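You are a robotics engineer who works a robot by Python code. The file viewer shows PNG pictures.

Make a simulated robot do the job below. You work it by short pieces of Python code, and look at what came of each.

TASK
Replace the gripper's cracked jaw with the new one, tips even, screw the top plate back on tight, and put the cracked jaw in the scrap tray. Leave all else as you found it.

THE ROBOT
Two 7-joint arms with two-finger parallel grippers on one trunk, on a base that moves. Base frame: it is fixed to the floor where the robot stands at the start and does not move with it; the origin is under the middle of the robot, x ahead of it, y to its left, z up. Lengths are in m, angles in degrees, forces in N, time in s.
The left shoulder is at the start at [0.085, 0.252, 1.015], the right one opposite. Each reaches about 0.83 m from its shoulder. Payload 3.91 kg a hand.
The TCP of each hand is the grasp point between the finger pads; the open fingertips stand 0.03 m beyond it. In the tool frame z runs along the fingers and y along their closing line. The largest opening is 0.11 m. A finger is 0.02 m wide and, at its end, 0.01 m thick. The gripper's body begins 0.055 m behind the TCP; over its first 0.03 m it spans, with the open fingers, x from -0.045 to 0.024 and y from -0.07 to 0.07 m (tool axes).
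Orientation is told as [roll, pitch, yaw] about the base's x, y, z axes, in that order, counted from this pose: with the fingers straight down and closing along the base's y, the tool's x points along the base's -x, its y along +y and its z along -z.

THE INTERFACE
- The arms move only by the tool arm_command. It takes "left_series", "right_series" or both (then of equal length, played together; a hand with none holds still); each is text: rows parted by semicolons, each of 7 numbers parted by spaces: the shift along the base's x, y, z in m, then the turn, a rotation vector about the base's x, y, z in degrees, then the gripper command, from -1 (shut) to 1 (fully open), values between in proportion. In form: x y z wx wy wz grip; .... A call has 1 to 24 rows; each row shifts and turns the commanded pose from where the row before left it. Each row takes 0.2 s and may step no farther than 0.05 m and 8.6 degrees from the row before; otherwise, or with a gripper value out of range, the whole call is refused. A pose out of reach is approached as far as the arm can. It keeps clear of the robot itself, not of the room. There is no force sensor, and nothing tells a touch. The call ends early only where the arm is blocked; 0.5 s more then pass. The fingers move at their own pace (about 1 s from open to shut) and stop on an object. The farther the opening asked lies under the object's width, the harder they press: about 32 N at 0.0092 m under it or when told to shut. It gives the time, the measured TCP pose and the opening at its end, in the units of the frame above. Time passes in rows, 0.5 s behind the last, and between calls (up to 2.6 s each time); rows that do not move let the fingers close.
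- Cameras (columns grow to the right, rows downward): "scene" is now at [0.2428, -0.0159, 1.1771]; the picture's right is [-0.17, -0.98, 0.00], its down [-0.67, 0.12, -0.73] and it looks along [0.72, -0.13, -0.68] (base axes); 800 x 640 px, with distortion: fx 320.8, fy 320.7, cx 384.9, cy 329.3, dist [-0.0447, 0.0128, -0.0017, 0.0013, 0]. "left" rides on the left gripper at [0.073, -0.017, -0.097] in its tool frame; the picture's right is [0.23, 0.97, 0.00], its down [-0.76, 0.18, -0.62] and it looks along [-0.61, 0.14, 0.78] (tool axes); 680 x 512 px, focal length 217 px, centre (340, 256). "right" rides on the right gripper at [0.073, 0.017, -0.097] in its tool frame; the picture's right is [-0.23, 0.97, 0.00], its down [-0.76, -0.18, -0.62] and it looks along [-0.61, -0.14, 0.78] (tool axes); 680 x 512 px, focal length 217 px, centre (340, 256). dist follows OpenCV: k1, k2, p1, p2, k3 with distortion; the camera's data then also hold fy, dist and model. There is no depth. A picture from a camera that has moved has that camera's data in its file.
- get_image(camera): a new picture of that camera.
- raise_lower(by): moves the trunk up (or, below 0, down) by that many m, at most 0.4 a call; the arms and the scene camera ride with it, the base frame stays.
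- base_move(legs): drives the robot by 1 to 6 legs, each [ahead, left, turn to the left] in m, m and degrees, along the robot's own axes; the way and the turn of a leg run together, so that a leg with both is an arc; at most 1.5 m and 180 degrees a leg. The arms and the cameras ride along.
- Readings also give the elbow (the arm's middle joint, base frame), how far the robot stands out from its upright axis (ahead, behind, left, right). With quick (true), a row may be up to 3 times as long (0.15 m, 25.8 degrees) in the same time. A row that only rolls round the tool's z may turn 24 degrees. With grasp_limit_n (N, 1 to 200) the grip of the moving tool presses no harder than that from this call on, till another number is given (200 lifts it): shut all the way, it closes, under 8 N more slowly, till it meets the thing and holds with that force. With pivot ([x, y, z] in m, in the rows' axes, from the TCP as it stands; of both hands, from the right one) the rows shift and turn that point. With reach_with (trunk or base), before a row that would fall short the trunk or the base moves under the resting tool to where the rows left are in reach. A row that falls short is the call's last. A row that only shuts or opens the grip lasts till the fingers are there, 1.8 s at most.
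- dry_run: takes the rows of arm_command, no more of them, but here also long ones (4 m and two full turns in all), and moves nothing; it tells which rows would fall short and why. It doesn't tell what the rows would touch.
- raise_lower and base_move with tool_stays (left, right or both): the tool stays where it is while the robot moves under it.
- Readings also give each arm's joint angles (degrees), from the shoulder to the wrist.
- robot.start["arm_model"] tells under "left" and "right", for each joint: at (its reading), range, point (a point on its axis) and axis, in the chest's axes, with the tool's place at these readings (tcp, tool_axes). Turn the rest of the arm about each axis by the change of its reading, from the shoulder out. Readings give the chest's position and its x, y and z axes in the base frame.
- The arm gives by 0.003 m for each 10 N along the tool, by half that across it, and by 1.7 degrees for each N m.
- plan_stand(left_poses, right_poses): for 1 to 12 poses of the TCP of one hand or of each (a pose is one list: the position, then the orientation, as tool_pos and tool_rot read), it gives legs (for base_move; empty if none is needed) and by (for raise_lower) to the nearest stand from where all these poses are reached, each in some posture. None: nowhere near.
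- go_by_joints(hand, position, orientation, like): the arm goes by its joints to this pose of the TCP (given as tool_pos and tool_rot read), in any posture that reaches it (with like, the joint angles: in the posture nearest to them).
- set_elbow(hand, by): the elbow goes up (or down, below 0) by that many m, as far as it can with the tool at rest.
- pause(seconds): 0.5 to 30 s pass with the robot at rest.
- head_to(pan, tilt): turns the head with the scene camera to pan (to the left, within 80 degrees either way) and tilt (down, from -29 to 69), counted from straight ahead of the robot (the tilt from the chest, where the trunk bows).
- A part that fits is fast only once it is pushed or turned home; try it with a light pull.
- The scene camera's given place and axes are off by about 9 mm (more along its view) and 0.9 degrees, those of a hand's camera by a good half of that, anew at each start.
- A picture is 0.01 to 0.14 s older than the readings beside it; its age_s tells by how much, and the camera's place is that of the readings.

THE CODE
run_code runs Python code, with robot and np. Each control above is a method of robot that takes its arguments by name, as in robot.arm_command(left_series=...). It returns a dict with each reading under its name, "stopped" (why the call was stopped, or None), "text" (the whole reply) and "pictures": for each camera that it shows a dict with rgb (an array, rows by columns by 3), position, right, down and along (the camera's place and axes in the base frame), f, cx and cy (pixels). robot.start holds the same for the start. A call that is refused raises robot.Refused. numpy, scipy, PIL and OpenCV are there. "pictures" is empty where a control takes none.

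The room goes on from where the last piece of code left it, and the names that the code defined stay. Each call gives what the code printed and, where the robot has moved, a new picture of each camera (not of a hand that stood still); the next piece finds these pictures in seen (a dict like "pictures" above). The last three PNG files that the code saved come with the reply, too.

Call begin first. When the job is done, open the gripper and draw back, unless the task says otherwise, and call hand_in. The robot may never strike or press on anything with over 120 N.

Request:
begin()

```text
The code runs in /workdir/runs/start0.
clock: 0.0
left_tool_pos: [0.4979, -0.0468, 0.9635]
left_tool_rot: [0.0, 0.0, 0.1]
left_opening: 0.11
left_joint angles: [124.4, -0.5, -64.4, 80.5, 84.9, -115.2, 79.8]
left_elbow: [0.4152, 0.2244, 1.0259]
right_tool_pos: [0.4075, -0.4012, 1.0239]
right_tool_rot: [0.1, -0.1, 0.0]
right_opening: 0.1102
right_joint angles: [27.5, 118.5, 25.2, 112.1, 122.4, -93.4, 31.3]
right_elbow: [0.1329, -0.5373, 1.1797]
trunk travel left (down, up): [-0.275, 0.239]
robot x, y, heading: [-0.0007, -0.0012, -0.2]
stands out: [0.542, 0.319, 0.316, 0.618]
chest position: [0.0685, 0.0003, 1.0277]
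chest axes: [[0.82, 0.0, -0.5723], [0.0, 1.0, 0.0], [0.5723, 0.0, 0.82]]
head pan, tilt: [-9.9, 43.0]
at 0 s; pictures: scene, right, left
```

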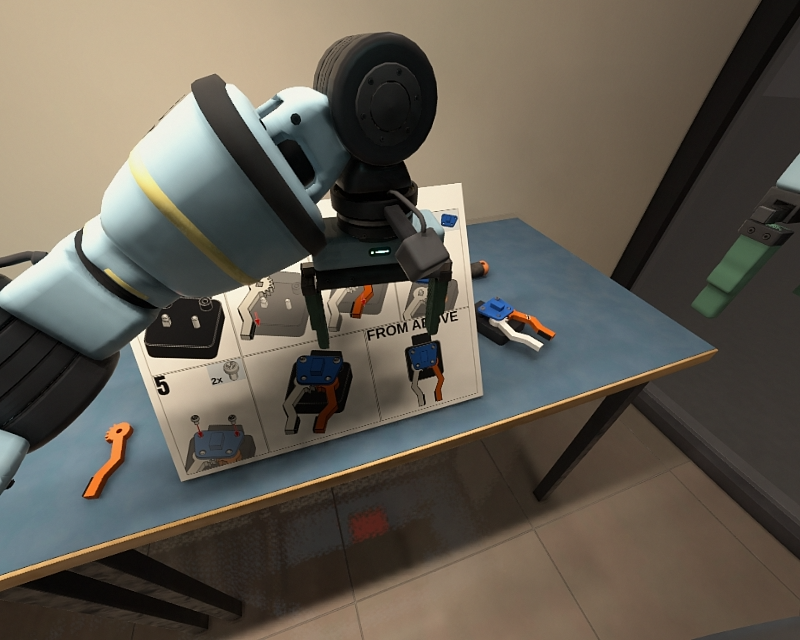

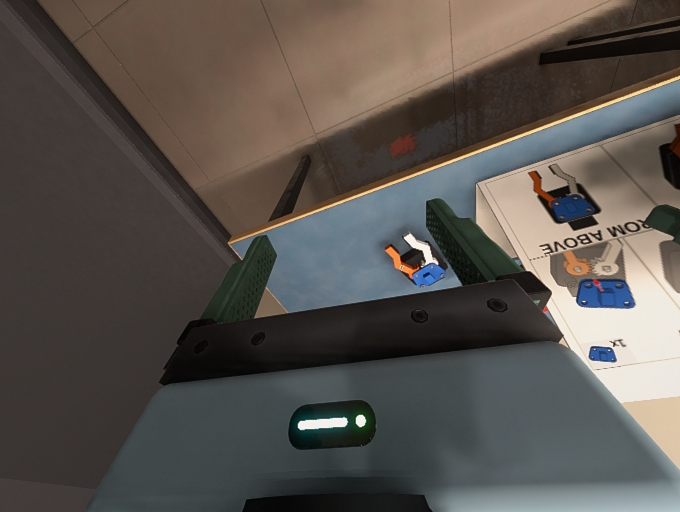

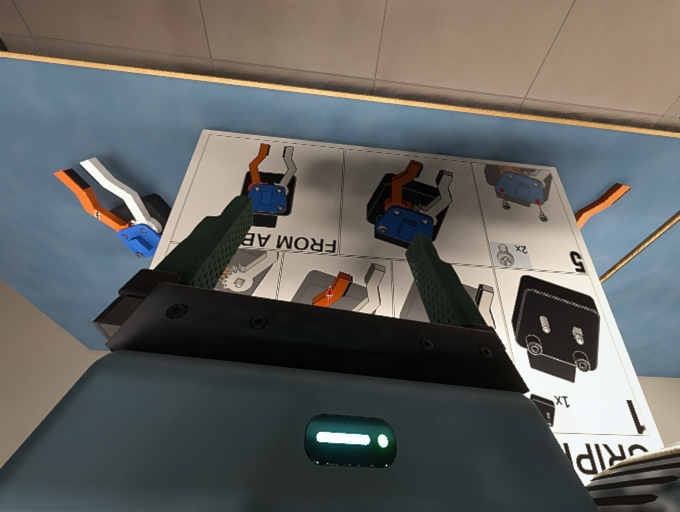

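```python
import json
for k,v in robot.start.items():
    if k=='pictures':
        for c,p in v.items():
            print(c,{a:(b if a!='rgb' else b.shape) for a,b in p.items()})
    else: print(k, v)
print([m for m in dir(robot) if not m.startswith('_')])
```

```text
stopped None
text clock: 0.0
left_tool_pos: [0.4979, -0.0468, 0.9635]
left_tool_rot: [0.0, 0.0, 0.1]
left_opening: 0.11
left_joint angles: [124.4, -0.5, -64.4, 80.5, 84.9, -115.2, 79.8]
left_elbow: [0.4152, 0.2244, 1.0259]
right_tool_pos: [0.4075, -0.4012, 1.0239]
right_tool_rot: [0.1, -0.1, 0.0]
right_opening: 0.1102
right_joint angles: [27.5, 118.5, 25.2, 112.1, 122.4, -93.4, 31.3]
right_elbow: [0.1329, -0.5373, 1.1797]
trunk travel left (down, up): [-0.275, 0.239]
robot x, y, heading: [-0.0007, -0.0012, -0.2]
stands out: [0.542, 0.319, 0.316, 0.618]
chest position: [0.0685, 0.0003, 1.0277]
chest axes: [[0.82, 0.0, -0.5723], [0.0, 1.0, 0.0], [0.5723, 0.0, 0.82]]
head pan, tilt: [-9.9, 43.0]
clock 0.0
left_tool_pos [0.4979, -0.0468, 0.9635]
left_tool_rot [0.0, 0.0, 0.1]
left_opening 0.11
left_joint angles [124.4, -0.5, -64.4, 80.5, 84.9, -115.2, 79.8]
left_elbow [0.4152, 0.2244, 1.0259]
right_tool_pos [0.4075, -0.4012, 1.0239]
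right_tool_rot [0.1, -0.1, 0.0]
right_opening 0.1102
right_joint angles [27.5, 118.5, 25.2, 112.1, 122.4, -93.4, 31.3]
right_elbow [0.1329, -0.5373, 1.1797]
trunk travel left (down, up) [-0.275, 0.239]
robot x, y, heading [-0.0007, -0.0012, -0.2]
stands out [0.542, 0.319, 0.316, 0.618]
chest position [0.0685, 0.0003, 1.0277]
chest axes [[0.82, 0.0, -0.5723], [0.0, 1.0, 0.0], [0.5723, 0.0, 0.82]]
head pan, tilt [-9.9, 43.0]
scene {'position': array([ 0.2428, -0.0159,  1.1771]), 'right': array([-0.1725, -0.985 ,  0.    ]), 'down': array([-0.6712,  0.1176, -0.7319]), 'along': array([ 0.7209, -0.1263, -0.6814]), 'f': 320.8, 'cx': 384.9, 'cy': 329.3, 'fy': 320.7, 'dist': array([-0.0447,  0.0128, -0.0017,  0.0013,  0.    ]), 'model': 'radial', 'age_s': 0.028, 'rgb': (640, 800, 3)}
right {'position': array([ 0.3353, -0.3831,  1.1219]), 'right': array([2.263e-01, 9.741e-01, 7.000e-04]), 'down': array([ 0.7609, -0.1772,  0.6242]), 'along': array([ 0.6081, -0.1407, -0.7813]), 'f': 216.9, 'cx': 340.0, 'cy': 256.0, 'age_s': 0.028, 'rgb': (512, 680, 3)}
left {'position': array([ 0.4237, -0.0643,  1.0607]), 'right': array([-0.2298,  0.9733,  0.0011]), 'down': array([0.7616, 0.1791, 0.6228]), 'along': array([ 0.606 ,  0.1439, -0.7824]), 'f': 216.9, 'cx': 340.0, 'cy': 256.0, 'age_s': 0.021, 'rgb': (512, 680, 3)}
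arm_model {'left': {'at': [124.38, -0.49, -64.38, 80.51, 84.92, -115.17, 79.85], 'range': [[-66.0, 170.0], [-23.0, 147.0], [-147.0, 147.0], [2.0, 144.0], [-164.0, 164.0], [-115.0, 115.0], [-172.0, 172.0]], 'point': [[0.02, 0.182, 0.0], [0.02, 0.252, 0.0], [0.1024, 0.2511, 0.0564], [0.2871, 0.2221, 0.1985], [0.3019, 0.1387, 0.2568], [0.2787, -0.0473, 0.3488], [0.3101, -0.0473, 0.3037]], 'axis': [[0.0, -1.0, 0.0], [-0.5646, 0.0, 0.8253], [-0.8253, 0.0086, -0.5646], [0.5061, -0.4324, -0.7463], [0.1111, 0.8907, -0.4407], [-0.8072, -0.1778, -0.5629], [-0.572, -0.0002, 0.8203]], 'slides': [False, False, False, False, False, False, False], 'tcp': [0.3874, -0.0473, 0.193], 'tool_axes': [[-0.8203, -0.0016, -0.572], [-0.0014, 1.0, -0.0008], [0.572, 0.0002, -0.8203]]}, 'right': {'at': [27.54, 118.5, 25.24, 112.06, 122.36, -93.35, 31.29], 'range': [[-66.0, 170.0], [-23.0, 147.0], [-147.0, 147.0], [2.0, 144.0], [-164.0, 164.0], [-115.0, 115.0], [-172.0, 172.0]], 'point': [[0.02, -0.182, 0.0], [0.02, -0.252, 0.0], [-0.002, -0.3397, 0.0422], [-0.0346, -0.5384, 0.1633], [0.0318, -0.5095, 0.2363], [0.1708, -0.4012, 0.3484], [0.2024, -0.4012, 0.3033]], 'axis': [[0.0, -1.0, 0.0], [-0.8867, 0.0, -0.4624], [-0.2207, -0.8788, 0.4231], [-0.7457, 0.4316, 0.5076], [0.6656, 0.5186, 0.5367], [0.4258, -0.8545, 0.2977], [0.573, 0.0, -0.8196]], 'slides': [False, False, False, False, False, False, False], 'tcp': [0.2797, -0.4012, 0.1927], 'tool_axes': [[-0.8196, -0.0001, -0.573], [-0.0001, 1.0, 0.0], [0.573, 0.0, -0.8196]]}}
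['Refused', 'start']
at 0 s; pictures: none, as the robot has not moved
```

```python
import numpy as np, cv2
from PIL import Image
from scipy.spatial.transform import Rotation as Rot
R0=np.diag([-1.,1.,-1.])
def rpy2R(r): return Rot.from_euler('xyz',r,degrees=True).as_matrix()@R0
def R2rpy(R): return Rot.from_matrix(R@R0.T).as_euler('xyz',degrees=True)
S={'last':robot.start,'grip':{'left':1.0,'right':1.0}}
def upd(r):
    if 'left_tool_pos' in r: S['last']=r
    return r
def pose(h):
    r=S['last']; return np.array(r[h+'_tool_pos']), rpy2R(r[h+'_tool_rot'])
def brief(r=None):
    r=r or S['last']
    for h in ('left','right'):
        print(h, r[h+'_tool_pos'], r[h+'_tool_rot'], 'open',r[h+'_opening'], 'q',r[h+'_joint angles'],'elb',r[h+'_elbow'])
    print('stopped:',r.get('stopped'),'| t',r['clock'],'| base',r['robot x, y, heading'],'chest',r['chest position'],'travel',r['trunk travel left (down, up)'])
def mkrows(dp,rv,g,step=0.04,astep=7.,n=None):
    dp=np.array(dp,float); rv=np.array(rv,float)
    if n is None: n=max(1,int(np.ceil(np.linalg.norm(dp)/step)),int(np.ceil(np.linalg.norm(rv)/astep)))
    return [list(dp/n)+list(rv/n)+[g] for _ in range(n)]
def fmt(rows): return '; '.join(' '.join('%.5f'%v for v in r) for r in rows)
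def send(h,rows,**kw):
    r=None
    for i in range(0,len(rows),24):
        r=upd(robot.arm_command(**{h+'_series':fmt(rows[i:i+24])},**kw))
        S['grip'][h]=rows[min(i+23,len(rows)-1)][6]
        if r['stopped']:
            print('STOPPED',r['stopped']); break
    return r
def rel(h,dp=(0,0,0),rv=(0,0,0),g=None,step=0.04,astep=7.,n=None,**kw):
    if g is None: g=S['grip'][h]
    return send(h,mkrows(dp,rv,g,step,astep,n),**kw)
def goto(h,p=None,R=None,g=None,step=0.04,astep=7.,**kw):
    p0,Rc=pose(h)
    dp=np.zeros(3) if p is None else np.array(p)-p0
    if R is None: rv=np.zeros(3)
    else:
        R=np.array(R,float)
        if R.shape==(3,): R=rpy2R(R)
        rv=np.degrees(Rot.from_matrix(R@Rc.T).as_rotvec())
    return rel(h,dp,rv,g,step,astep,**kw)
def dry(h,p=None,R=None):
    p0,Rc=pose(h)
    dp=np.zeros(3) if p is None else np.array(p)-p0
    if R is None: rv=np.zeros(3)
    else:
        R=np.array(R,float)
        if R.shape==(3,): R=rpy2R(R)
        rv=np.degrees(Rot.from_matrix(R@Rc.T).as_rotvec())
    r=robot.dry_run(**{h+'_series':fmt([list(dp)+list(rv)+[S['grip'][h]]])})
    return r['text']
def KD(c):
    K=np.array([[c['f'],0,c['cx']],[0,c.get('fy',c['f']),c['cy']],[0,0,1.]])
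    return K,np.array(c.get('dist',np.zeros(5)),float)
def Rcam(c): return np.array([c['right'],c['down'],c['along']]).T
def ray(c,uv):
    K,D=KD(c)
    x=cv2.undistortPointsIter(np.array([[uv]],float),K,D,None,None,(3,50,1e-9))[0,0]
    d=Rcam(c)@np.array([x[0],x[1],1.]); return np.array(c['position']),d/np.linalg.norm(d)
def onz(c,uv,z):
    o,d=ray(c,uv); return o+d*(z-o[2])/d[2]
def proj(c,P):
    K,D=KD(c); P=np.atleast_2d(np.array(P,float))
    X=(P-np.array(c['position']))@Rcam(c)
    return cv2.projectPoints(X,np.zeros(3),np.zeros(3),K,D)[0][:,0]
def tri(obs):
    A=np.zeros((3,3));b=np.zeros(3)
    for c,uv in obs:
        o,d=ray(c,uv); M=np.eye(3)-np.outer(d,d); A+=M;b+=M@o
    P=np.linalg.solve(A,b)
    return P,[np.round(proj(c,P)[0]-np.array(uv),1) for c,uv in obs]
def crop(c,box,s=4,name='crop.png',grid=20,gam=1.0):
    im=c['rgb'] if isinstance(c,dict) else c
    x0,y0,x1,y1=box
    a=cv2.resize(np.ascontiguousarray(im[y0:y1,x0:x1]),None,fx=s,fy=s,interpolation=cv2.INTER_CUBIC)
    if gam!=1: a=(255*(a/255.)**gam).astype(np.uint8)
    if grid:
        for x in range((x0+grid-1)//grid*grid,x1,grid):
            X=int((x-x0+.5)*s); cv2.line(a,(X,0),(X,8),(255,255,0),1); cv2.putText(a,str(x),(X-12,20),0,0.4,(255,255,0),1)
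        for y in range((y0+grid-1)//grid*grid,y1,grid):
            Y=int((y-y0+.5)*s); cv2.line(a,(0,Y),(8,Y),(255,255,0),1); cv2.putText(a,str(y),(10,Y+4),0,0.4,(255,255,0),1)
    Image.fromarray(a).save(name); return a
P0=robot.start['pictures']
print(dry('left',[0.38,0.33,1.05]))
r=goto('left',[0.40,0.0,1.03]); r=goto('left',[0.36,0.36,1.05]); brief()
```

```text
every row is in reach
left [0.3581, 0.3596, 1.0486] [0.0, 0.1, 0.1] open 0.11 q [165.2, 74.0, -91.0, 120.9, 121.0, -115.5, 54.0] elb [0.1756, 0.565, 1.0947]
right [0.4077, -0.4015, 1.0237] [0.1, -0.1, 0.0] open 0.1102 q [27.6, 118.5, 25.3, 112.0, 122.4, -93.4, 31.3] elb [0.1349, -0.5374, 1.179]
stopped: None | t 3.9 | base [-0.0007, -0.0012, -0.2] chest [0.0682, 0.0, 1.0259] travel [-0.275, 0.239]
at 4 s; pictures: scene, left
```

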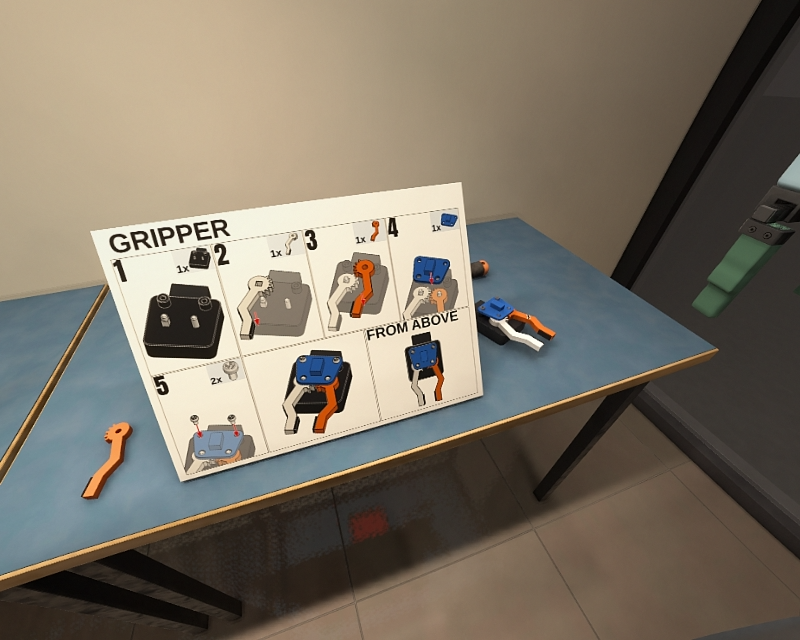

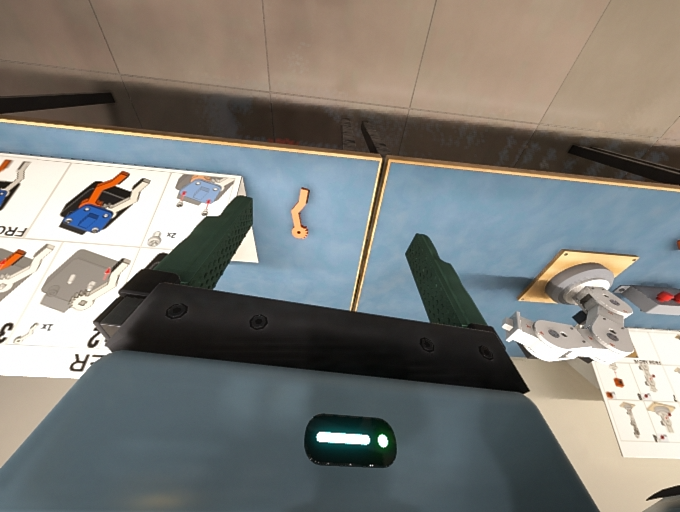

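```python
sc0=seen['scene']; L0=seen['left']
crop(sc0,(85,170,495,490),3,'a.png',grid=0)
crop(sc0,(440,220,620,380),6,'b.png')
r=upd(robot.head_to(pan=45,tilt=35)); print(r['pictures'].keys())
```

```text
dict_keys([])
at 6 s; pictures: scene, a.png, b.png
```

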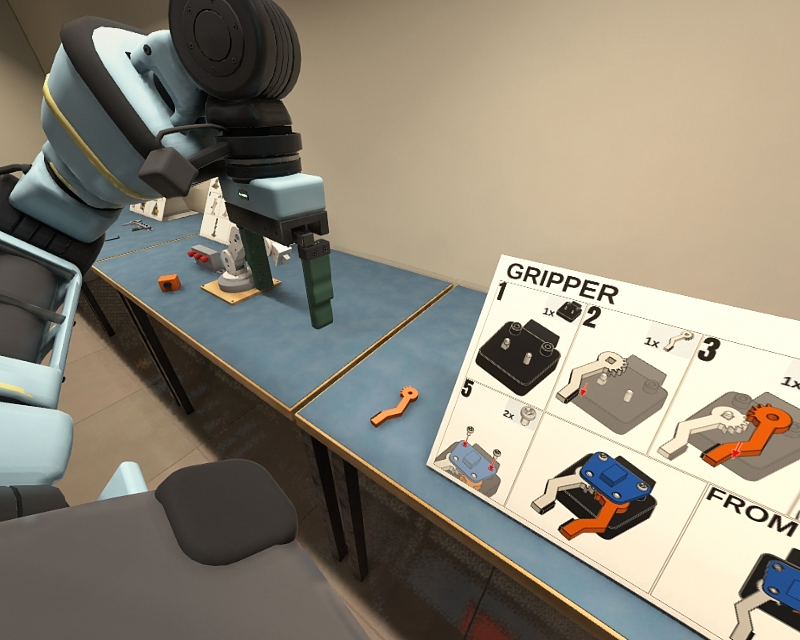

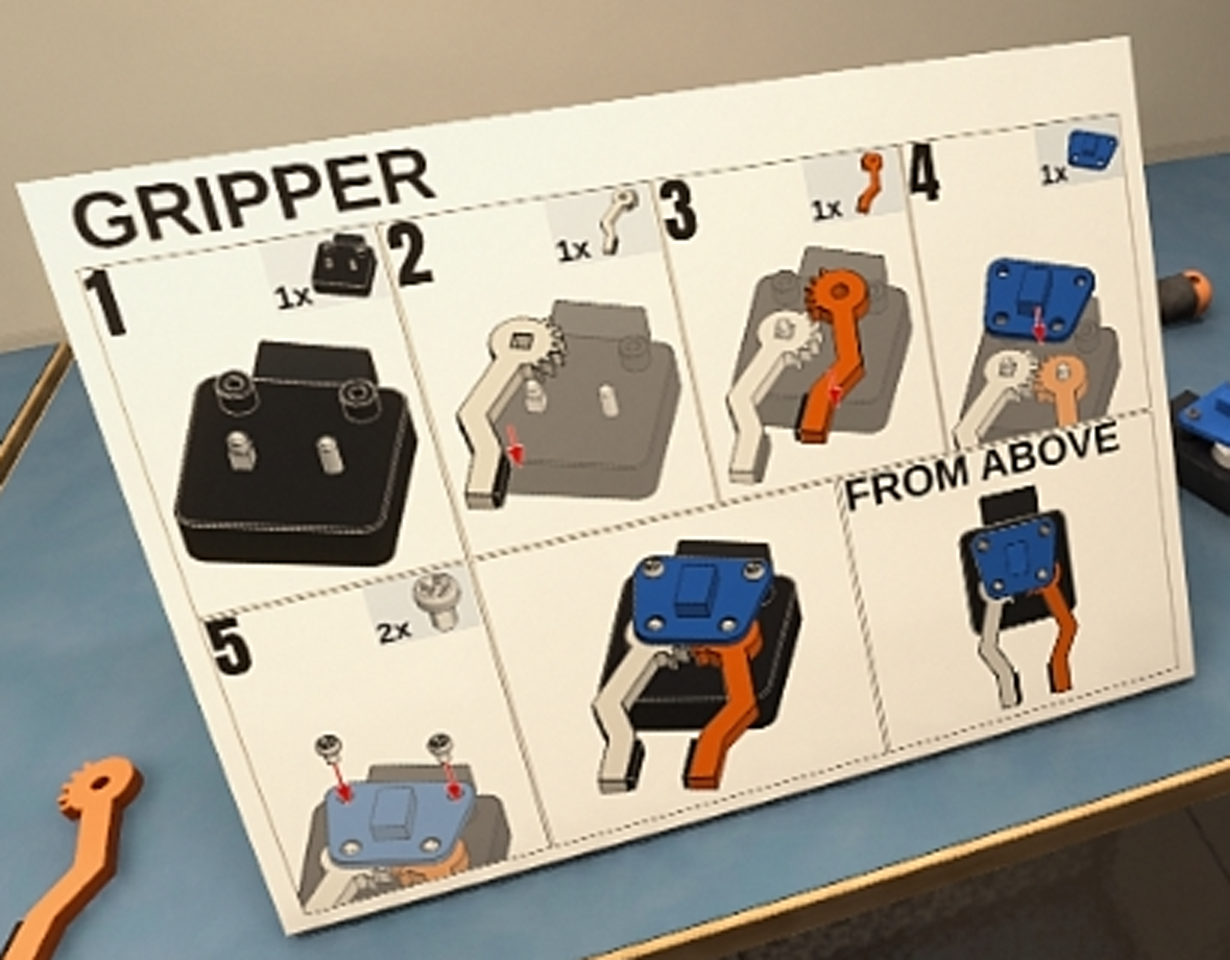

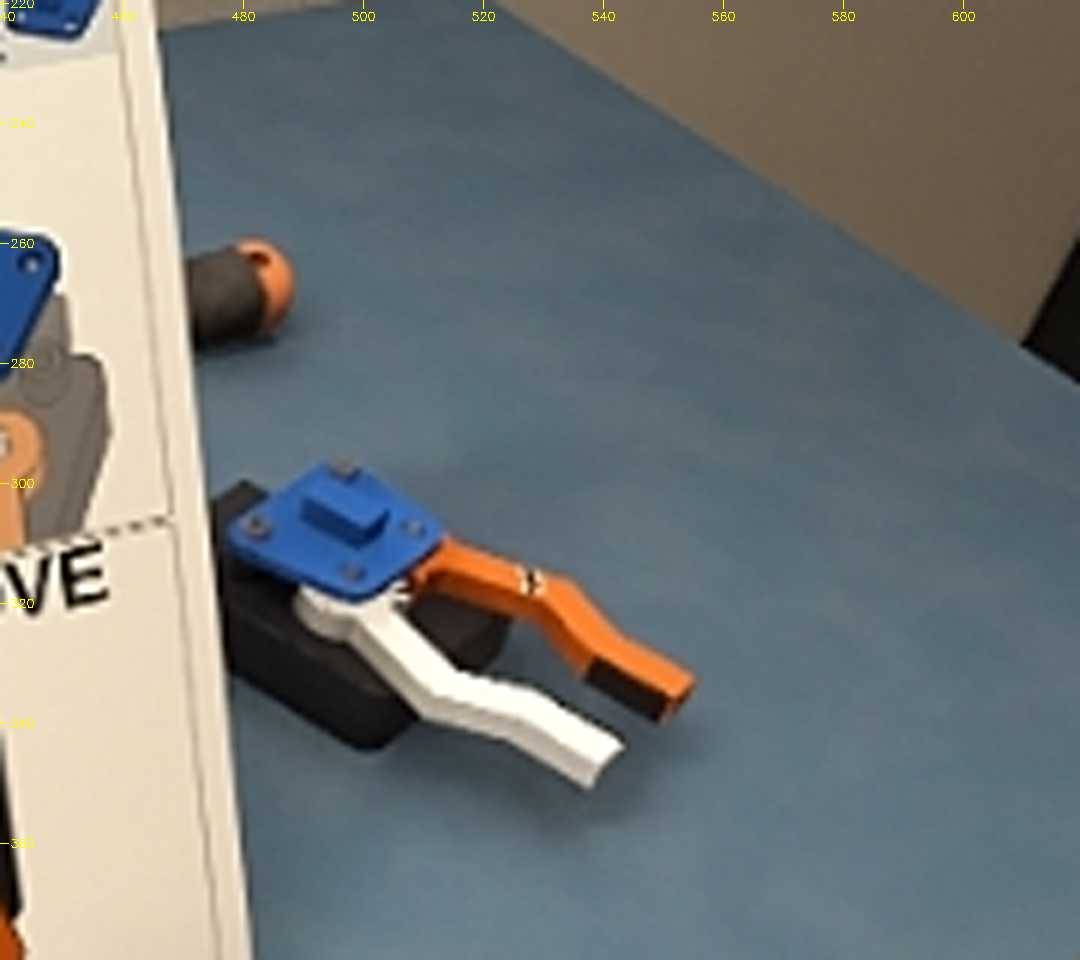

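```python
sc1=seen['scene']
r=upd(robot.raise_lower(by=0.23)); brief()
r=upd(robot.head_to(pan=-25,tilt=45)); 
```

```text
left [0.3594, 0.3601, 1.2779] [0.0, 0.1, 0.1] open 0.11 q [127.4, 66.2, -83.8, 108.5, 112.1, -115.4, 48.1] elb [0.1567, 0.5422, 1.3276]
right [0.4086, -0.4018, 1.2525] [0.1, 0.0, 0.1] open 0.1102 q [-10.1, 130.1, 25.8, 98.2, 127.0, -85.4, 22.7] elb [0.118, -0.4992, 1.4524]
stopped: None | t 9.0 | base [-0.0006, -0.0012, -0.2] chest [-0.0048, -0.0004, 1.2539] travel [-0.505, 0.009]
at 11 s; pictures: scene, right, left
```

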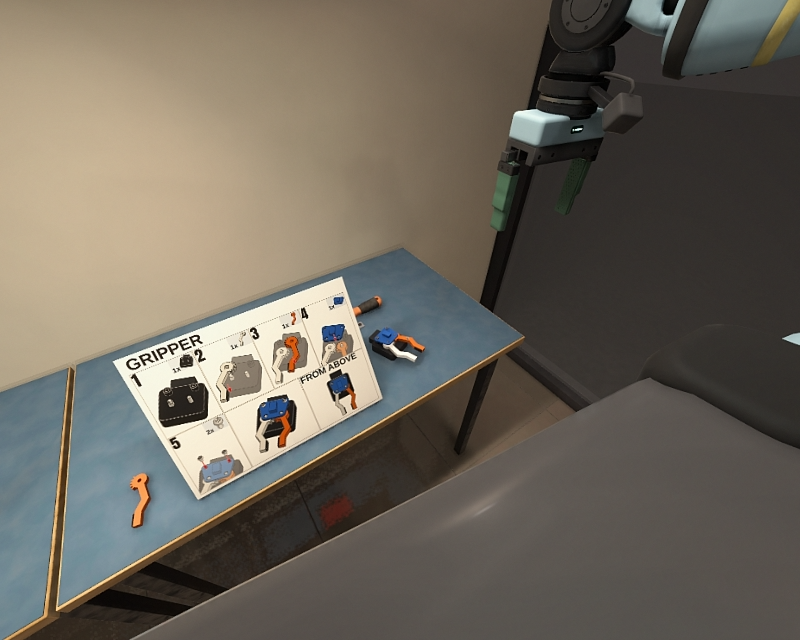

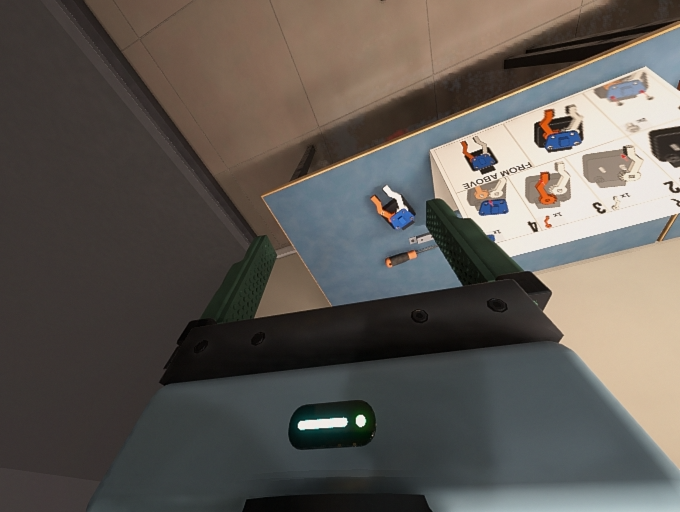

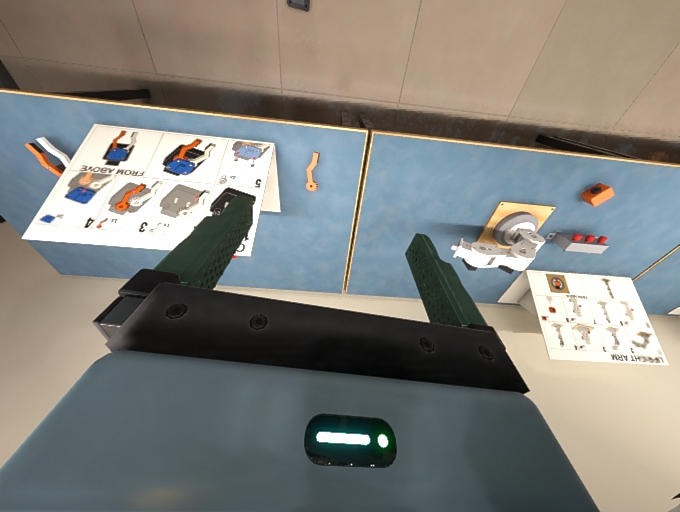

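```python
sc2=seen['scene']; R2=seen['right']; L2=seen['left']; Rr0=P0['right']
print('tab FR',tri([(sc0,(717,351)),(sc2,(525,338)),(R2,(262,196)),(Rr0,(229,241))]))
print('tab BR',tri([(sc0,(517,217)),(sc2,(402,248))]))
print('brd BL',tri([(sc0,(181,481)),(sc2,(198,499)),(sc1,(427,465)),(L2,(275,143)),(L0,(241,176))]))
print('brd BR',tri([(sc0,(483,396)),(sc2,(382,400)),(R2,(430,150)),(Rr0,(477,183)),(L2,(96,124))]))
print('brd TL',tri([(sc0,(91,231)),(sc2,(114,360)),(sc1,(501,255))]))
print('brd TR',tri([(sc0,(461,182)),(sc2,(342,277)),(L2,(22,238))]))
print('tab FL',tri([(sc1,(297,415)),(sc2,(57,610)),(L2,(367,130)),(L0,(381,157))]))
print('tab BL',tri([(sc1,(456,287)),(sc2,(74,367)),(L2,(343,293)),(sc0,(108,286))]))
print('jaw hole',tri([(sc1,(410,392)),(sc2,(139,480)),(L2,(312,187)),(L0,(301,232)),(sc0,(119,431))]))
print('knob',tri([(sc0,(497,304)),(sc2,(387,333)),(R2,(402,217)),(Rr0,(429,273))]))
crop(R2,(340,160,480,300),7,'a.png')
```

```text
tab FR (array([ 0.51455202, -0.65324855,  0.77366237]), [array([-3.8, -1.2]), array([-4.3, -3.3]), array([-2.3, -3.9]), array([-4.3, -2.1])])
tab BR (array([ 1.05527669, -0.54840377,  0.78633975]), [array([0.9, 0.6]), array([-0.7, -0.4])])
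brd BL (array([0.43965382, 0.207846  , 0.77433404]), [array([-0.8, -0.1]), array([-1.7, -3. ]), array([-1.8,  4.4]), array([-1.2,  0.6]), array([ 1.2, -1.3])])
brd BR (array([ 0.49568392, -0.20423453,  0.78242233]), [array([-2.7, -1.8]), array([-2.8, -4.5]), array([-1.5, -5. ]), array([-1.9, -5.1]), array([-0.6,  1.9])])
brd TL (array([0.5808142 , 0.22467992, 1.03876452]), [array([-4.3, -0.8]), array([-2.6, -0.5]), array([3.5, 4.1])])
brd TR (array([ 0.64095859, -0.1858134 ,  1.03685826]), [array([1.7, 1.4]), array([-1.5, -1.7]), array([ 0.5, -1.1])])
tab FL (array([0.36198563, 0.42871316, 0.75987634]), [array([-4. ,  3.3]), array([-0.1, -4.5]), array([-0.3,  1.2]), array([-0.2, -0.4])])
tab BL (array([0.94702686, 0.51189857, 0.75864426]), [array([-1.8,  0.8]), array([-1.2, -2.5]), array([ 0.3, -1.8]), array([ 1.8, -2. ])])
jaw hole (array([0.52881798, 0.31751274, 0.77267624]), [array([-1.3,  4. ]), array([-1.9, -3.4]), array([-0.1, -0.1]), array([ 0. , -1.1]), array([-1.2, -1. ])])
knob (array([ 0.64139779, -0.28637549,  0.82816458]), [array([ 0.9, -0.1]), array([-2.3, -1.5]), array([-0.8, -2.3]), array([-0.9,  0.5])])
at 11 s; pictures: a.png
```

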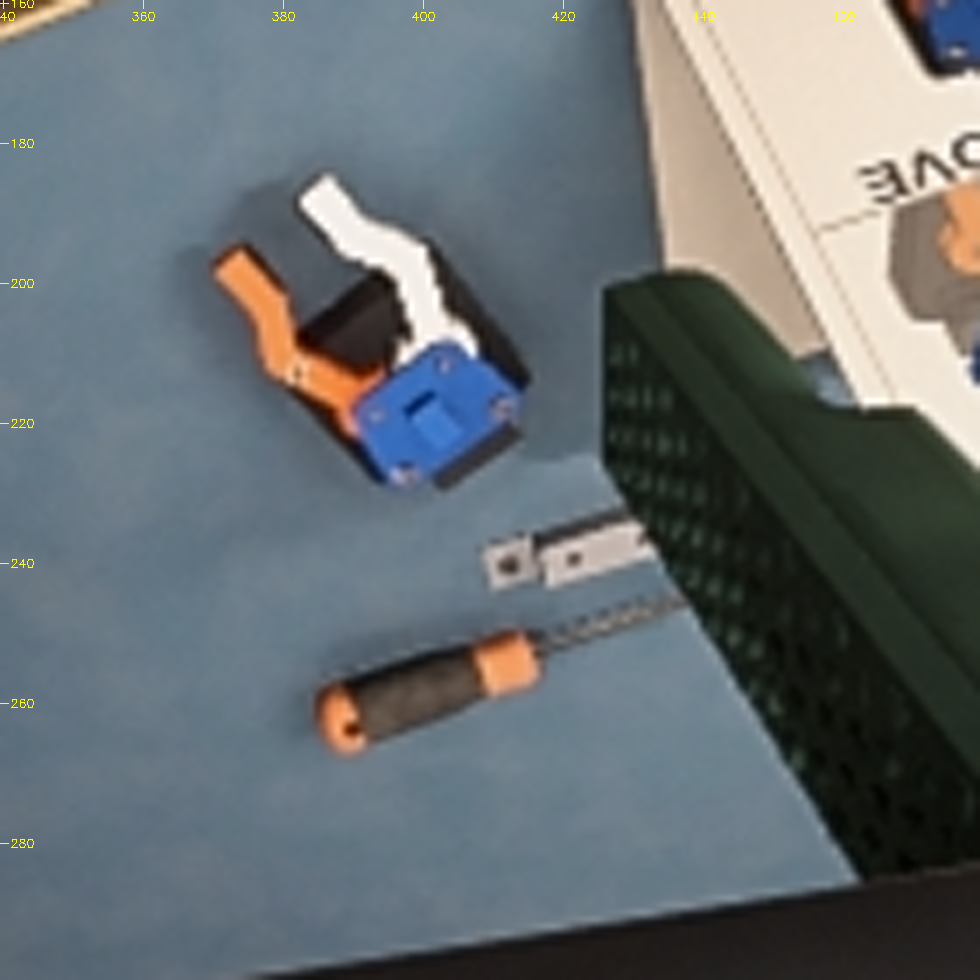

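```python
print(dry('right',[0.72,-0.2,1.2],[0,-15,0]))
print(dry('right',[0.72,-0.25,1.2],[0,0,0]))
print(dry('right',[0.72,-0.25,1.2],[0,-25,30]))
```

```text
right hand would fall short: row 1 (row 1: joint 2 at its end (1 is at the shoulder); short by 0.154 m and 6.0 degrees; no clear posture reaches the last pose from here; it does with the base 0.1 m ahead and 0.0 to the left; it does with the tool turned by [0.0, -30.0, 0.0] degrees about the base axes; with reach_with the robot looks for a place from which the rows are in reach)
right hand would fall short: row 1 (row 1: joint 1, 2 at its end (1 is at the shoulder); short by 0.162 m and 0.0 degrees; no clear posture reaches the last pose from here; it does with the base 0.2 m ahead and 0.0 to the left; with reach_with the robot looks for a place from which the rows are in reach)
right hand would fall short: row 1 (row 1: joint 1, 2 at its end (1 is at the shoulder); short by 0.096 m and 11.0 degrees; the last pose is in reach with the trunk moved by -0.05 m; with reach_with the robot looks for a place from which the rows are in reach)
at 11 s; pictures: scene
```

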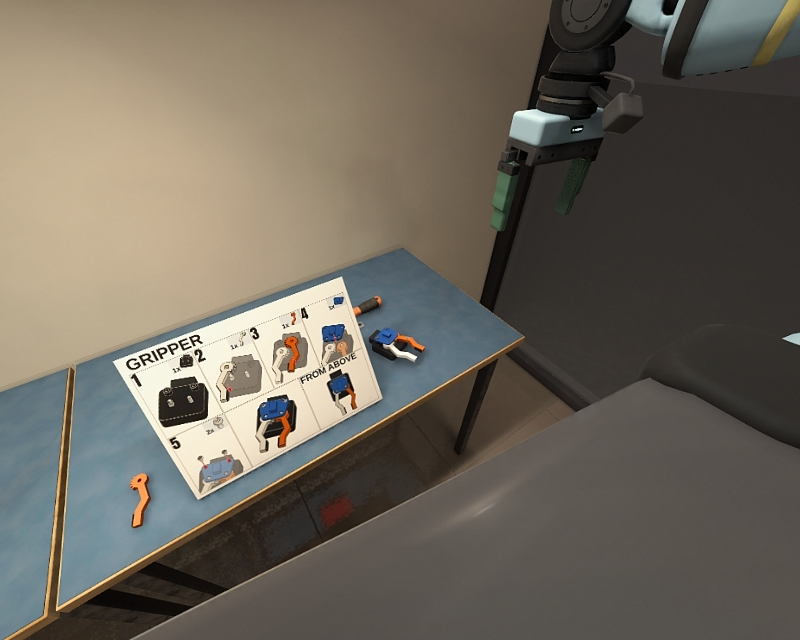

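```python
for uv in [(640,412),(800,558),(538,497),(240,612),(203,625)]: print(uv,onz(sc0,uv,0).round(3))
for uv in [(520,366),(580,407),(457,452)]: print(uv,onz(sc2,uv,0).round(3))
print(S['last']['stands out'],S['last']['chest axes'])
AM=robot.start['arm_model']
def fk_chest(h,q):
    m=AM[h]; T=np.eye(4); pts=[]
    for i in range(7):
        p=np.array(m['point'][i]); a=np.array(m['axis'][i]); a=a/np.linalg.norm(a)
        pts.append((T@np.r_[p,1])[:3])
        Ri=Rot.from_rotvec(a*np.radians(q[i]-m['at'][i])).as_matrix()
        Ti=np.eye(4);Ti[:3,:3]=Ri;Ti[:3,3]=p-Ri@p
        T=T@Ti
    return (T@np.r_[m['tcp'],1])[:3], T[:3,:3]@np.array(m['tool_axes']).T, np.array(pts)
def chest(r=None):
    r=r or S['last']; return np.array(r['chest position']),np.array(r['chest axes']).T
def fk(h,q,ch=None):
    cp,cR=ch or chest(); p,R,pts=fk_chest(h,q)
    return cp+cR@p,cR@R,cp+pts@cR.T
for h in ('left','right'):
    p,R,pts=fk(h,S['last'][h+'_joint angles']); print(p,R2rpy(R),S['last'][h+'_tool_pos']); print(pts.round(3))
print(robot.plan_stand(right_poses=[[0.64,-0.29,0.85,0,0,0],[0.8,-0.25,0.8,0,0,0],[0.7,-0.29,1.05,0,0,0],[0.85,0.0,0.85,0,0,0]])['text'])
r=upd(robot.head_to(pan=-70,tilt=50))
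```

```text
(640, 412) [ 0.783 -1.221  0.   ]
(800, 558) [ 0.236 -1.317  0.   ]
(538, 497) [ 0.548 -0.611  0.   ]
(240, 612) [0.405 0.371 0.   ]
(203, 625) [0.393 0.469 0.   ]
(520, 366) [ 0.805 -1.208  0.   ]
(580, 407) [ 0.463 -1.305  0.   ]
(457, 452) [ 0.538 -0.602  0.   ]
[0.457, 0.28, 0.614, 0.578] [[0.9847, 0.0, -0.1744], [0.0, 1.0, 0.0], [0.1744, 0.0, 0.9847]]
[0.35914049 0.36048755 1.27969117] [-0.01506813 -0.03669387  0.13228113] [0.358, 0.3607, 1.279]
[[0.014 0.182 1.25 ]
 [0.014 0.252 1.25 ]
 [0.05  0.343 1.269]
 [0.156 0.544 1.328]
 [0.233 0.501 1.38 ]
 [0.359 0.361 1.47 ]
 [0.359 0.361 1.415]]
[ 0.40905966 -0.40158051  1.25515444] [ 0.06413512  0.00963303 -0.01665603] [0.4083, -0.4012, 1.2545]
[[ 0.014 -0.182  1.25 ]
 [ 0.014 -0.252  1.25 ]
 [ 0.036 -0.329  1.311]
 [ 0.116 -0.499  1.452]
 [ 0.217 -0.482  1.462]
 [ 0.409 -0.402  1.445]
 [ 0.409 -0.402  1.39 ]]
legs: [[0.3, 0.075, 0.0]]
by: -0.2
at 12 s; pictures: scene
```

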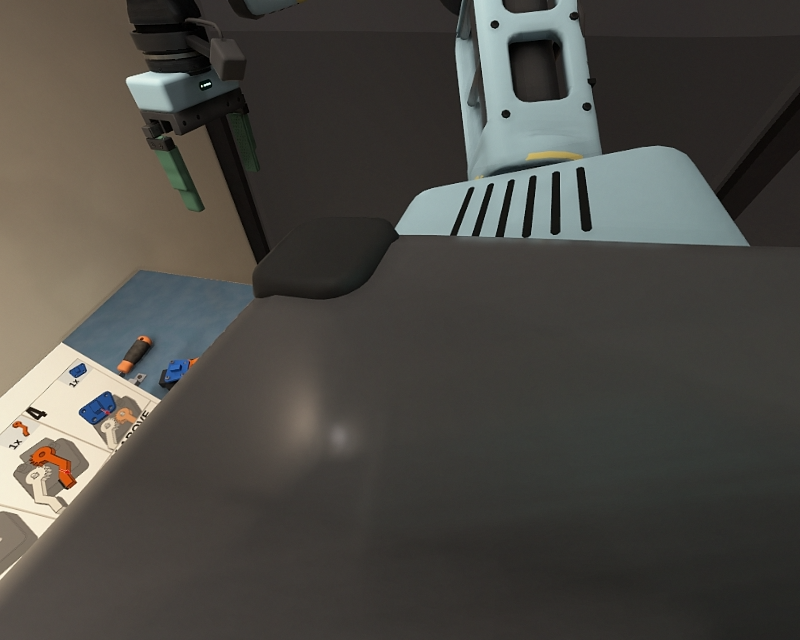

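```python
r=upd(robot.head_to(pan=-15,tilt=45))
print(dry('right',[0.36,-0.35,1.15],[0,25,0]))
r=goto('right',[0.36,-0.38,1.18],[0,25,0]); brief()
```

```text
every row is in reach
left [0.3581, 0.3606, 1.2795] [0.0, -0.2, 0.1] open 0.11 q [127.6, 66.3, -83.7, 108.6, 112.1, -115.4, 48.1] elb [0.1542, 0.5458, 1.3259]
right [0.359, -0.3802, 1.1806] [-0.3, 25.2, 0.1] open 0.1102 q [-21.6, 134.0, 23.5, 100.2, 135.3, -93.4, 23.6] elb [0.1598, -0.4828, 1.4396]
stopped: None | t 15.2 | base [-0.0007, -0.0012, -0.2] chest [-0.005, -0.0003, 1.2539] travel [-0.505, 0.009]
at 15 s; pictures: scene, right
```

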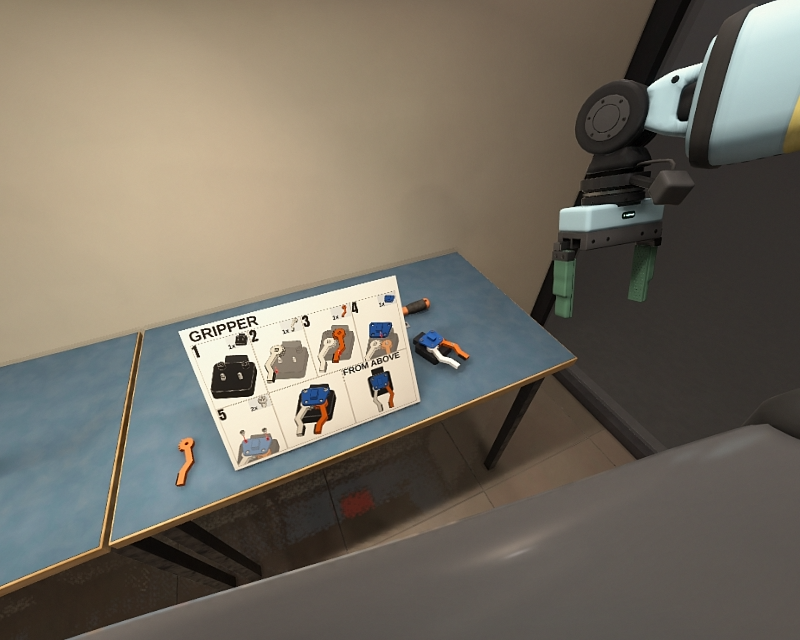

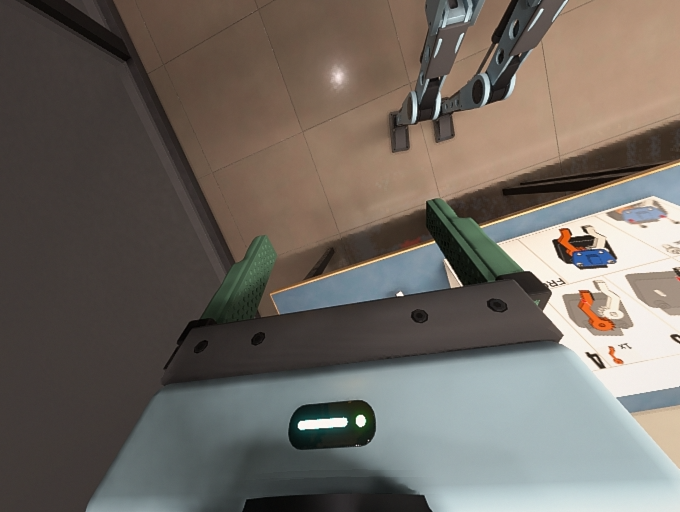

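```python
r=goto('right',[0.38,-0.36,1.22],[0,0,0])
r=upd(robot.base_move(legs=[[0.17,-0.17,0],[0,0,8]])); brief()
r=upd(robot.head_to(pan=-10,tilt=45))
```

```text
left [0.4756, 0.234, 1.2793] [0.0, 0.0, 8.2] open 0.11 q [127.6, 66.3, -83.8, 108.6, 112.1, -115.4, 48.1] elb [0.2479, 0.3873, 1.3276]
right [0.5968, -0.4756, 1.2186] [0.3, 0.0, 8.2] open 0.1102 q [-8.5, 129.1, 25.1, 110.5, 125.6, -79.0, 32.0] elb [0.35, -0.6535, 1.4535]
stopped: None | t 19.4 | base [0.1724, -0.1774, 8.2] chest [0.1649, -0.1733, 1.2535] travel [-0.502, 0.012]
at 20 s; pictures: scene, right, left
```

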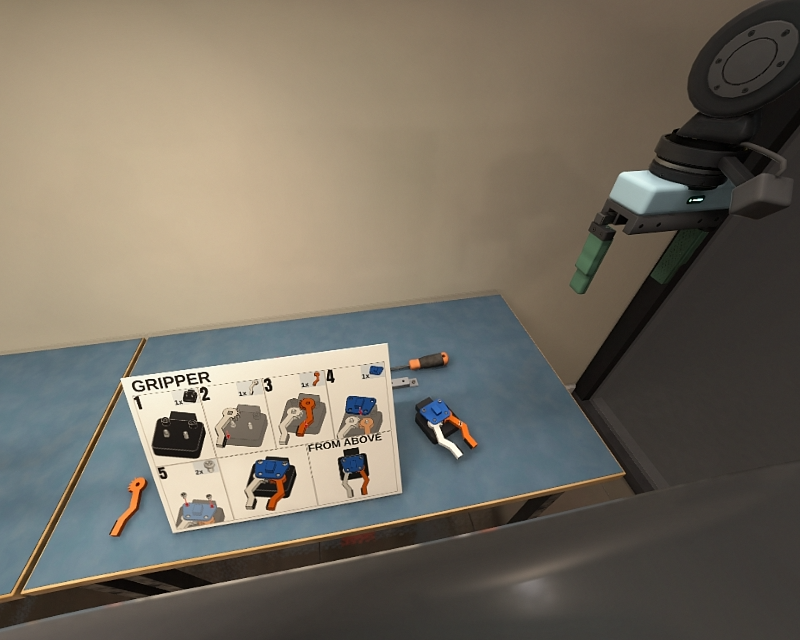

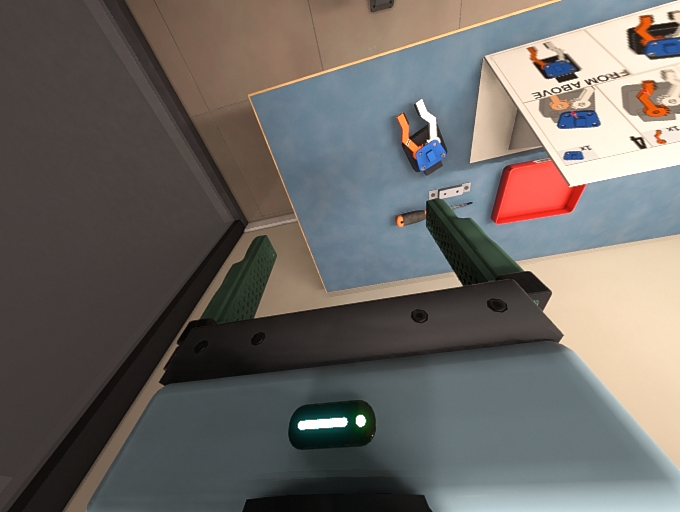

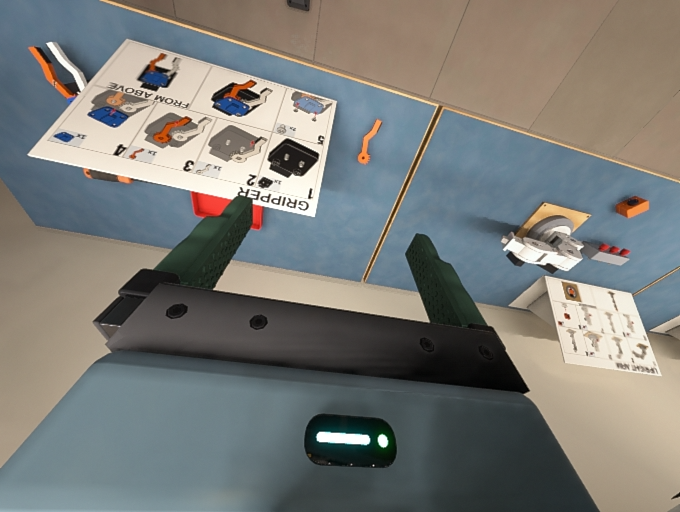

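```python
R3=seen['right'];L3=seen['left'];sc3=seen['scene']
for n,uv in dict(tray1=(492,223),tray2=(575,212),tray3=(505,165),foot=(471,162),foot0=(484,56),hold1=(432,195),hold2=(467,186),sd=(397,221),tip=(472,204)).items(): print(n,onz(R3,uv,0.77).round(3))
print(dry('right',[0.76,-0.22,1.13],[0,0,8]))
print(dry('right',[0.76,-0.22,1.13],[0,-10,30]))
crop(R3,(380,80,600,240),5,'a.png')
```

```text
tray1 [ 0.873 -0.058  0.77 ]
tray2 [0.857 0.161 0.77 ]
tray3 [ 0.71  -0.082  0.77 ]
foot [ 0.696 -0.166  0.77 ]
foot0 [ 0.505 -0.196  0.77 ]
hold1 [ 0.772 -0.245  0.77 ]
hold2 [ 0.755 -0.16   0.77 ]
sd [ 0.842 -0.331  0.77 ]
tip [ 0.807 -0.132  0.77 ]
right hand would fall short: row 1 (row 1: joint 1, 2 at its end (1 is at the shoulder); short by 0.092 m and 0.0 degrees; another posture of the arm reaches the last pose; with reach_with the robot looks for a place from which the rows are in reach)
right hand would fall short: row 1 (row 1: joint 1, 2 at its end (1 is at the shoulder); short by 0.067 m and 5.0 degrees; another posture of the arm reaches the last pose; with reach_with the robot looks for a place from which the rows are in reach)
at 20 s; pictures: scene, a.png
```

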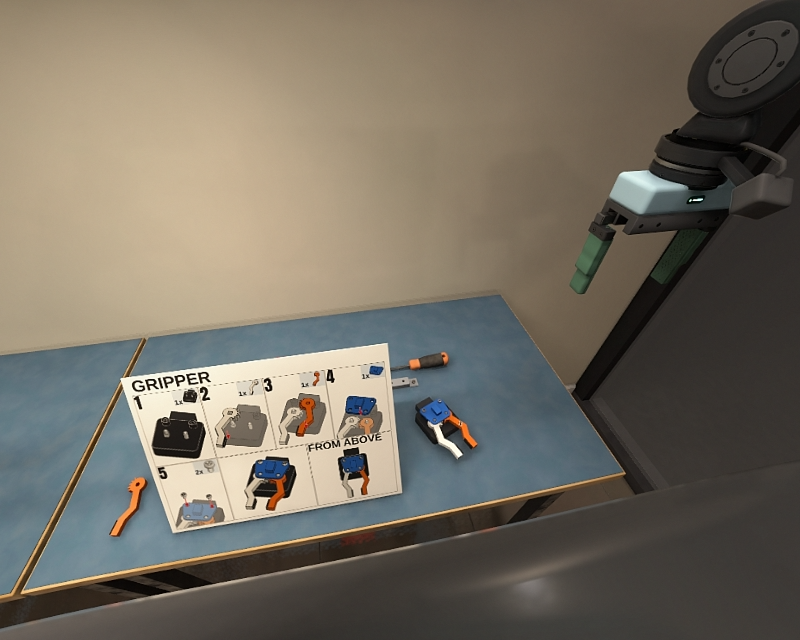

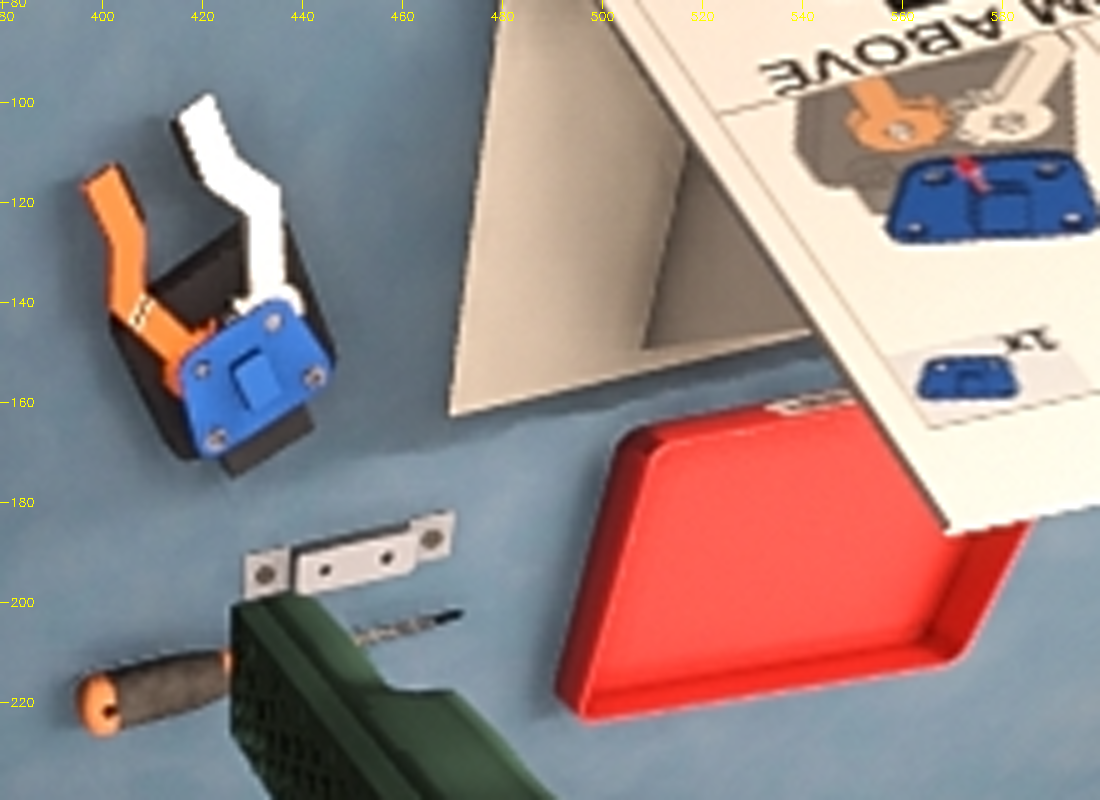

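```python
import time
from scipy.optimize import least_squares
def ik(h,p,R,q0,ch=None,w=0.0):
    R=np.array(R,float)
    if R.shape==(3,): R=rpy2R(R)
    rg=np.array(AM[h]['range']); q0=np.clip(np.array(q0,float),rg[:,0]+.5,rg[:,1]-.5)
    def f(q):
        pp,RR,_=fk(h,q,ch)
        return np.r_[(pp-p)*1000,np.degrees(Rot.from_matrix(RR@R.T).as_rotvec())*3,w*(q-q0)]
    s=least_squares(f,q0,bounds=(rg[:,0],rg[:,1]),max_nfev=40)
    return s.x,np.linalg.norm(s.fun[:6])
def margin(h,q):
    rg=np.array(AM[h]['range']); return np.minimum(q-rg[:,0],rg[:,1]-q)
def iks(h,p,R,ch=None,n=25,seed=0,show=True):
    rng=np.random.default_rng(seed); rg=np.array(AM[h]['range']); out=[]
    for i in range(n):
        q,e=ik(h,np.array(p),R,rng.uniform(rg[:,0],rg[:,1]),ch)
        if e<1: out.append(q)
    out.sort(key=lambda q:-margin(h,q)[:6].min())
    if show:
        for q in out[:8]: print(q.round(0),'m',margin(h,q)[:6].min().round(0),'elbow',fk(h,q,ch)[2][3].round(3))
    return out
def mkchest(x,y,hd,z):
    t=(z-1.0277)/(1.254-1.0277); pit=34.9+t*(10-34.9); cx=0.069+t*(-0.004-0.069)
    Rz=Rot.from_euler('z',hd,degrees=True).as_matrix()
    return np.array([x,y,0])+Rz@np.array([cx,0,z]), Rz@Rot.from_euler('y',pit,degrees=True).as_matrix()
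t=time.time()
print('R now'); iks('right',[0.76,-0.22,1.13],[0,0,8])
print('R screw'); iks('right',[0.66,-0.29,0.98],[0,0,8],mkchest(0.22,-0.3,8,1.15))
print('L plate'); iks('left',[0.64,-0.29,0.83],[0,0,8],mkchest(0.22,-0.3,8,1.15))
print(time.time()-t)
```

```text
R now
[ 112.   17.  -99.   62.  -78.   91. -136.] m 24.0 elbow [ 0.547 -0.443  1.311]
[ 104.   17.  -83.   62.  -91.   99. -135.] m 16.0 elbow [ 0.552 -0.443  1.275]
[ 102.   17.  -80.   62.   87. -100.   45.] m 15.0 elbow [ 0.552 -0.442  1.268]
[ 101.   17.  -78.   62.  -95.  101. -135.] m 14.0 elbow [ 0.553 -0.441  1.263]
[  93.   14.  -62.   62. -109.  110. -137.] m 5.0 elbow [ 0.553 -0.428  1.225]
[  93.   14.  -62.   62.   71. -110.   43.] m 5.0 elbow [ 0.553 -0.428  1.225]
[  92.   13.  -59.   62.   69. -111.   42.] m 4.0 elbow [ 0.552 -0.426  1.221]
[  89.   11.  -51.   62.   61. -115.   40.] m 0.0 elbow [ 0.55  -0.415  1.204]
R screw
[123.  22. -99. 105. -81.  83. -99.] m 32.0 elbow [ 0.627 -0.595  1.203]
[121.  22. -96. 105. -82.  85. -98.] m 30.0 elbow [ 0.629 -0.596  1.192]
[110.  22. -83. 105. -90.  96. -98.] m 19.0 elbow [ 0.633 -0.596  1.136]
[106.  22. -80. 105. -92. 100. -98.] m 15.0 elbow [ 0.632 -0.593  1.12 ]
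[ 158.    1. -142.  105.  143.  -45.   57.] m 5.0 elbow [ 0.544 -0.495  1.369]
[  93.   18.  -64.  105.   77. -113.   81.] m 2.0 elbow [ 0.623 -0.574  1.054]
[  93.   18.  -64.  105.   77. -113.   81.] m 2.0 elbow [ 0.623 -0.574  1.054]
[  93.   18.  -64.  105.   77. -114.   80.] m 1.0 elbow [ 0.623 -0.573  1.053]
L plate
[  95.    6.  -92.   91. -107.   87.  -94.] m 28.0 elbow [0.549 0.004 1.045]
[ 108.    3. -108.   91.  -94.   72.  -91.] m 26.0 elbow [ 0.564 -0.007  1.115]
[  91.    6.  -87.   91. -111.   91.  -95.] m 24.0 elbow [0.542 0.003 1.026]
[ 120.   -2. -121.   91.   99.  -59.   88.] m 21.0 elbow [ 0.565 -0.034  1.176]
[ 84.   5. -80.  91.  63. -97.  82.] m 18.0 elbow [ 0.529 -0.003  0.995]
[ 126.   -7. -129.   91.  -71.   50.  -95.] m 16.0 elbow [ 0.56  -0.06   1.209]
[  78.    3.  -72.   91.   56. -103.   78.] m 12.0 elbow [ 0.514 -0.013  0.966]
[  76.    3.  -71.   91.   54. -105.   77.] m 10.0 elbow [ 0.511 -0.016  0.96 ]
10.013533115386963
at 20 s; pictures: none, as the robot has not moved
```

```python
o=iks('right',[0.62,-0.45,1.2],[0,0,8],n=15)
q,e=ik('right',np.array([0.62,-0.45,1.2]),[0,0,8],[135,30,-105,100,100,-95,70],w=0.01); print(q,e)
r=upd(robot.go_by_joints(hand='right',position=[0.62,-0.45,1.2],orientation=[0,0,8],like=[float(x) for x in q])); brief()
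```

```text
[ -17.  132.   30.  108.  -55.   76. -146.] m 15.0 elbow [ 0.38  -0.636  1.448]
[ -16.  134.   28.  108.  -54.   75. -147.] m 13.0 elbow [ 0.378 -0.631  1.455]
[ 118.   63.  -88.  108.  -76.  105. -133.] m 10.0 elbow [ 0.427 -0.676  1.306]
[ 108.   62.  -75.  108.  -79.  109. -132.] m 6.0 elbow [ 0.435 -0.673  1.283]
[-11. 142.  17. 108. 135. -67.  26.] m 5.0 elbow [ 0.368 -0.597  1.491]
[160. -21. 144. 108.  38.  63. 134.] m 2.0 elbow [ 0.384 -0.291  1.511]
[ 159.  -22.  143.  108. -140.  -63.  -47.] m 1.0 elbow [ 0.386 -0.287  1.508]
[ 159.  -22.  142.  108. -140.  -63.  -47.] m 1.0 elbow [ 0.386 -0.286  1.507]
[ 132.47210735   62.01690798 -106.16104145  107.98754815  108.05112979
  -97.55544928   45.10460228] 0.0013849655340616366
left [0.4753, 0.2343, 1.279] [0.0, 0.0, 8.2] open 0.11 q [127.7, 66.3, -83.6, 108.6, 112.2, -115.5, 48.2] elb [0.251, 0.3877, 1.3237]
right [0.619, -0.4501, 1.1998] [0.1, 0.1, 7.9] open 0.1102 q [129.3, 62.4, -101.7, 107.9, 107.2, -99.4, 45.6] elb [0.4165, -0.6765, 1.3301]
stopped: None | t 26.3 | base [0.1723, -0.1774, 8.2] chest [0.1651, -0.1747, 1.2532] travel [-0.502, 0.012]
at 26 s; pictures: scene, right
```

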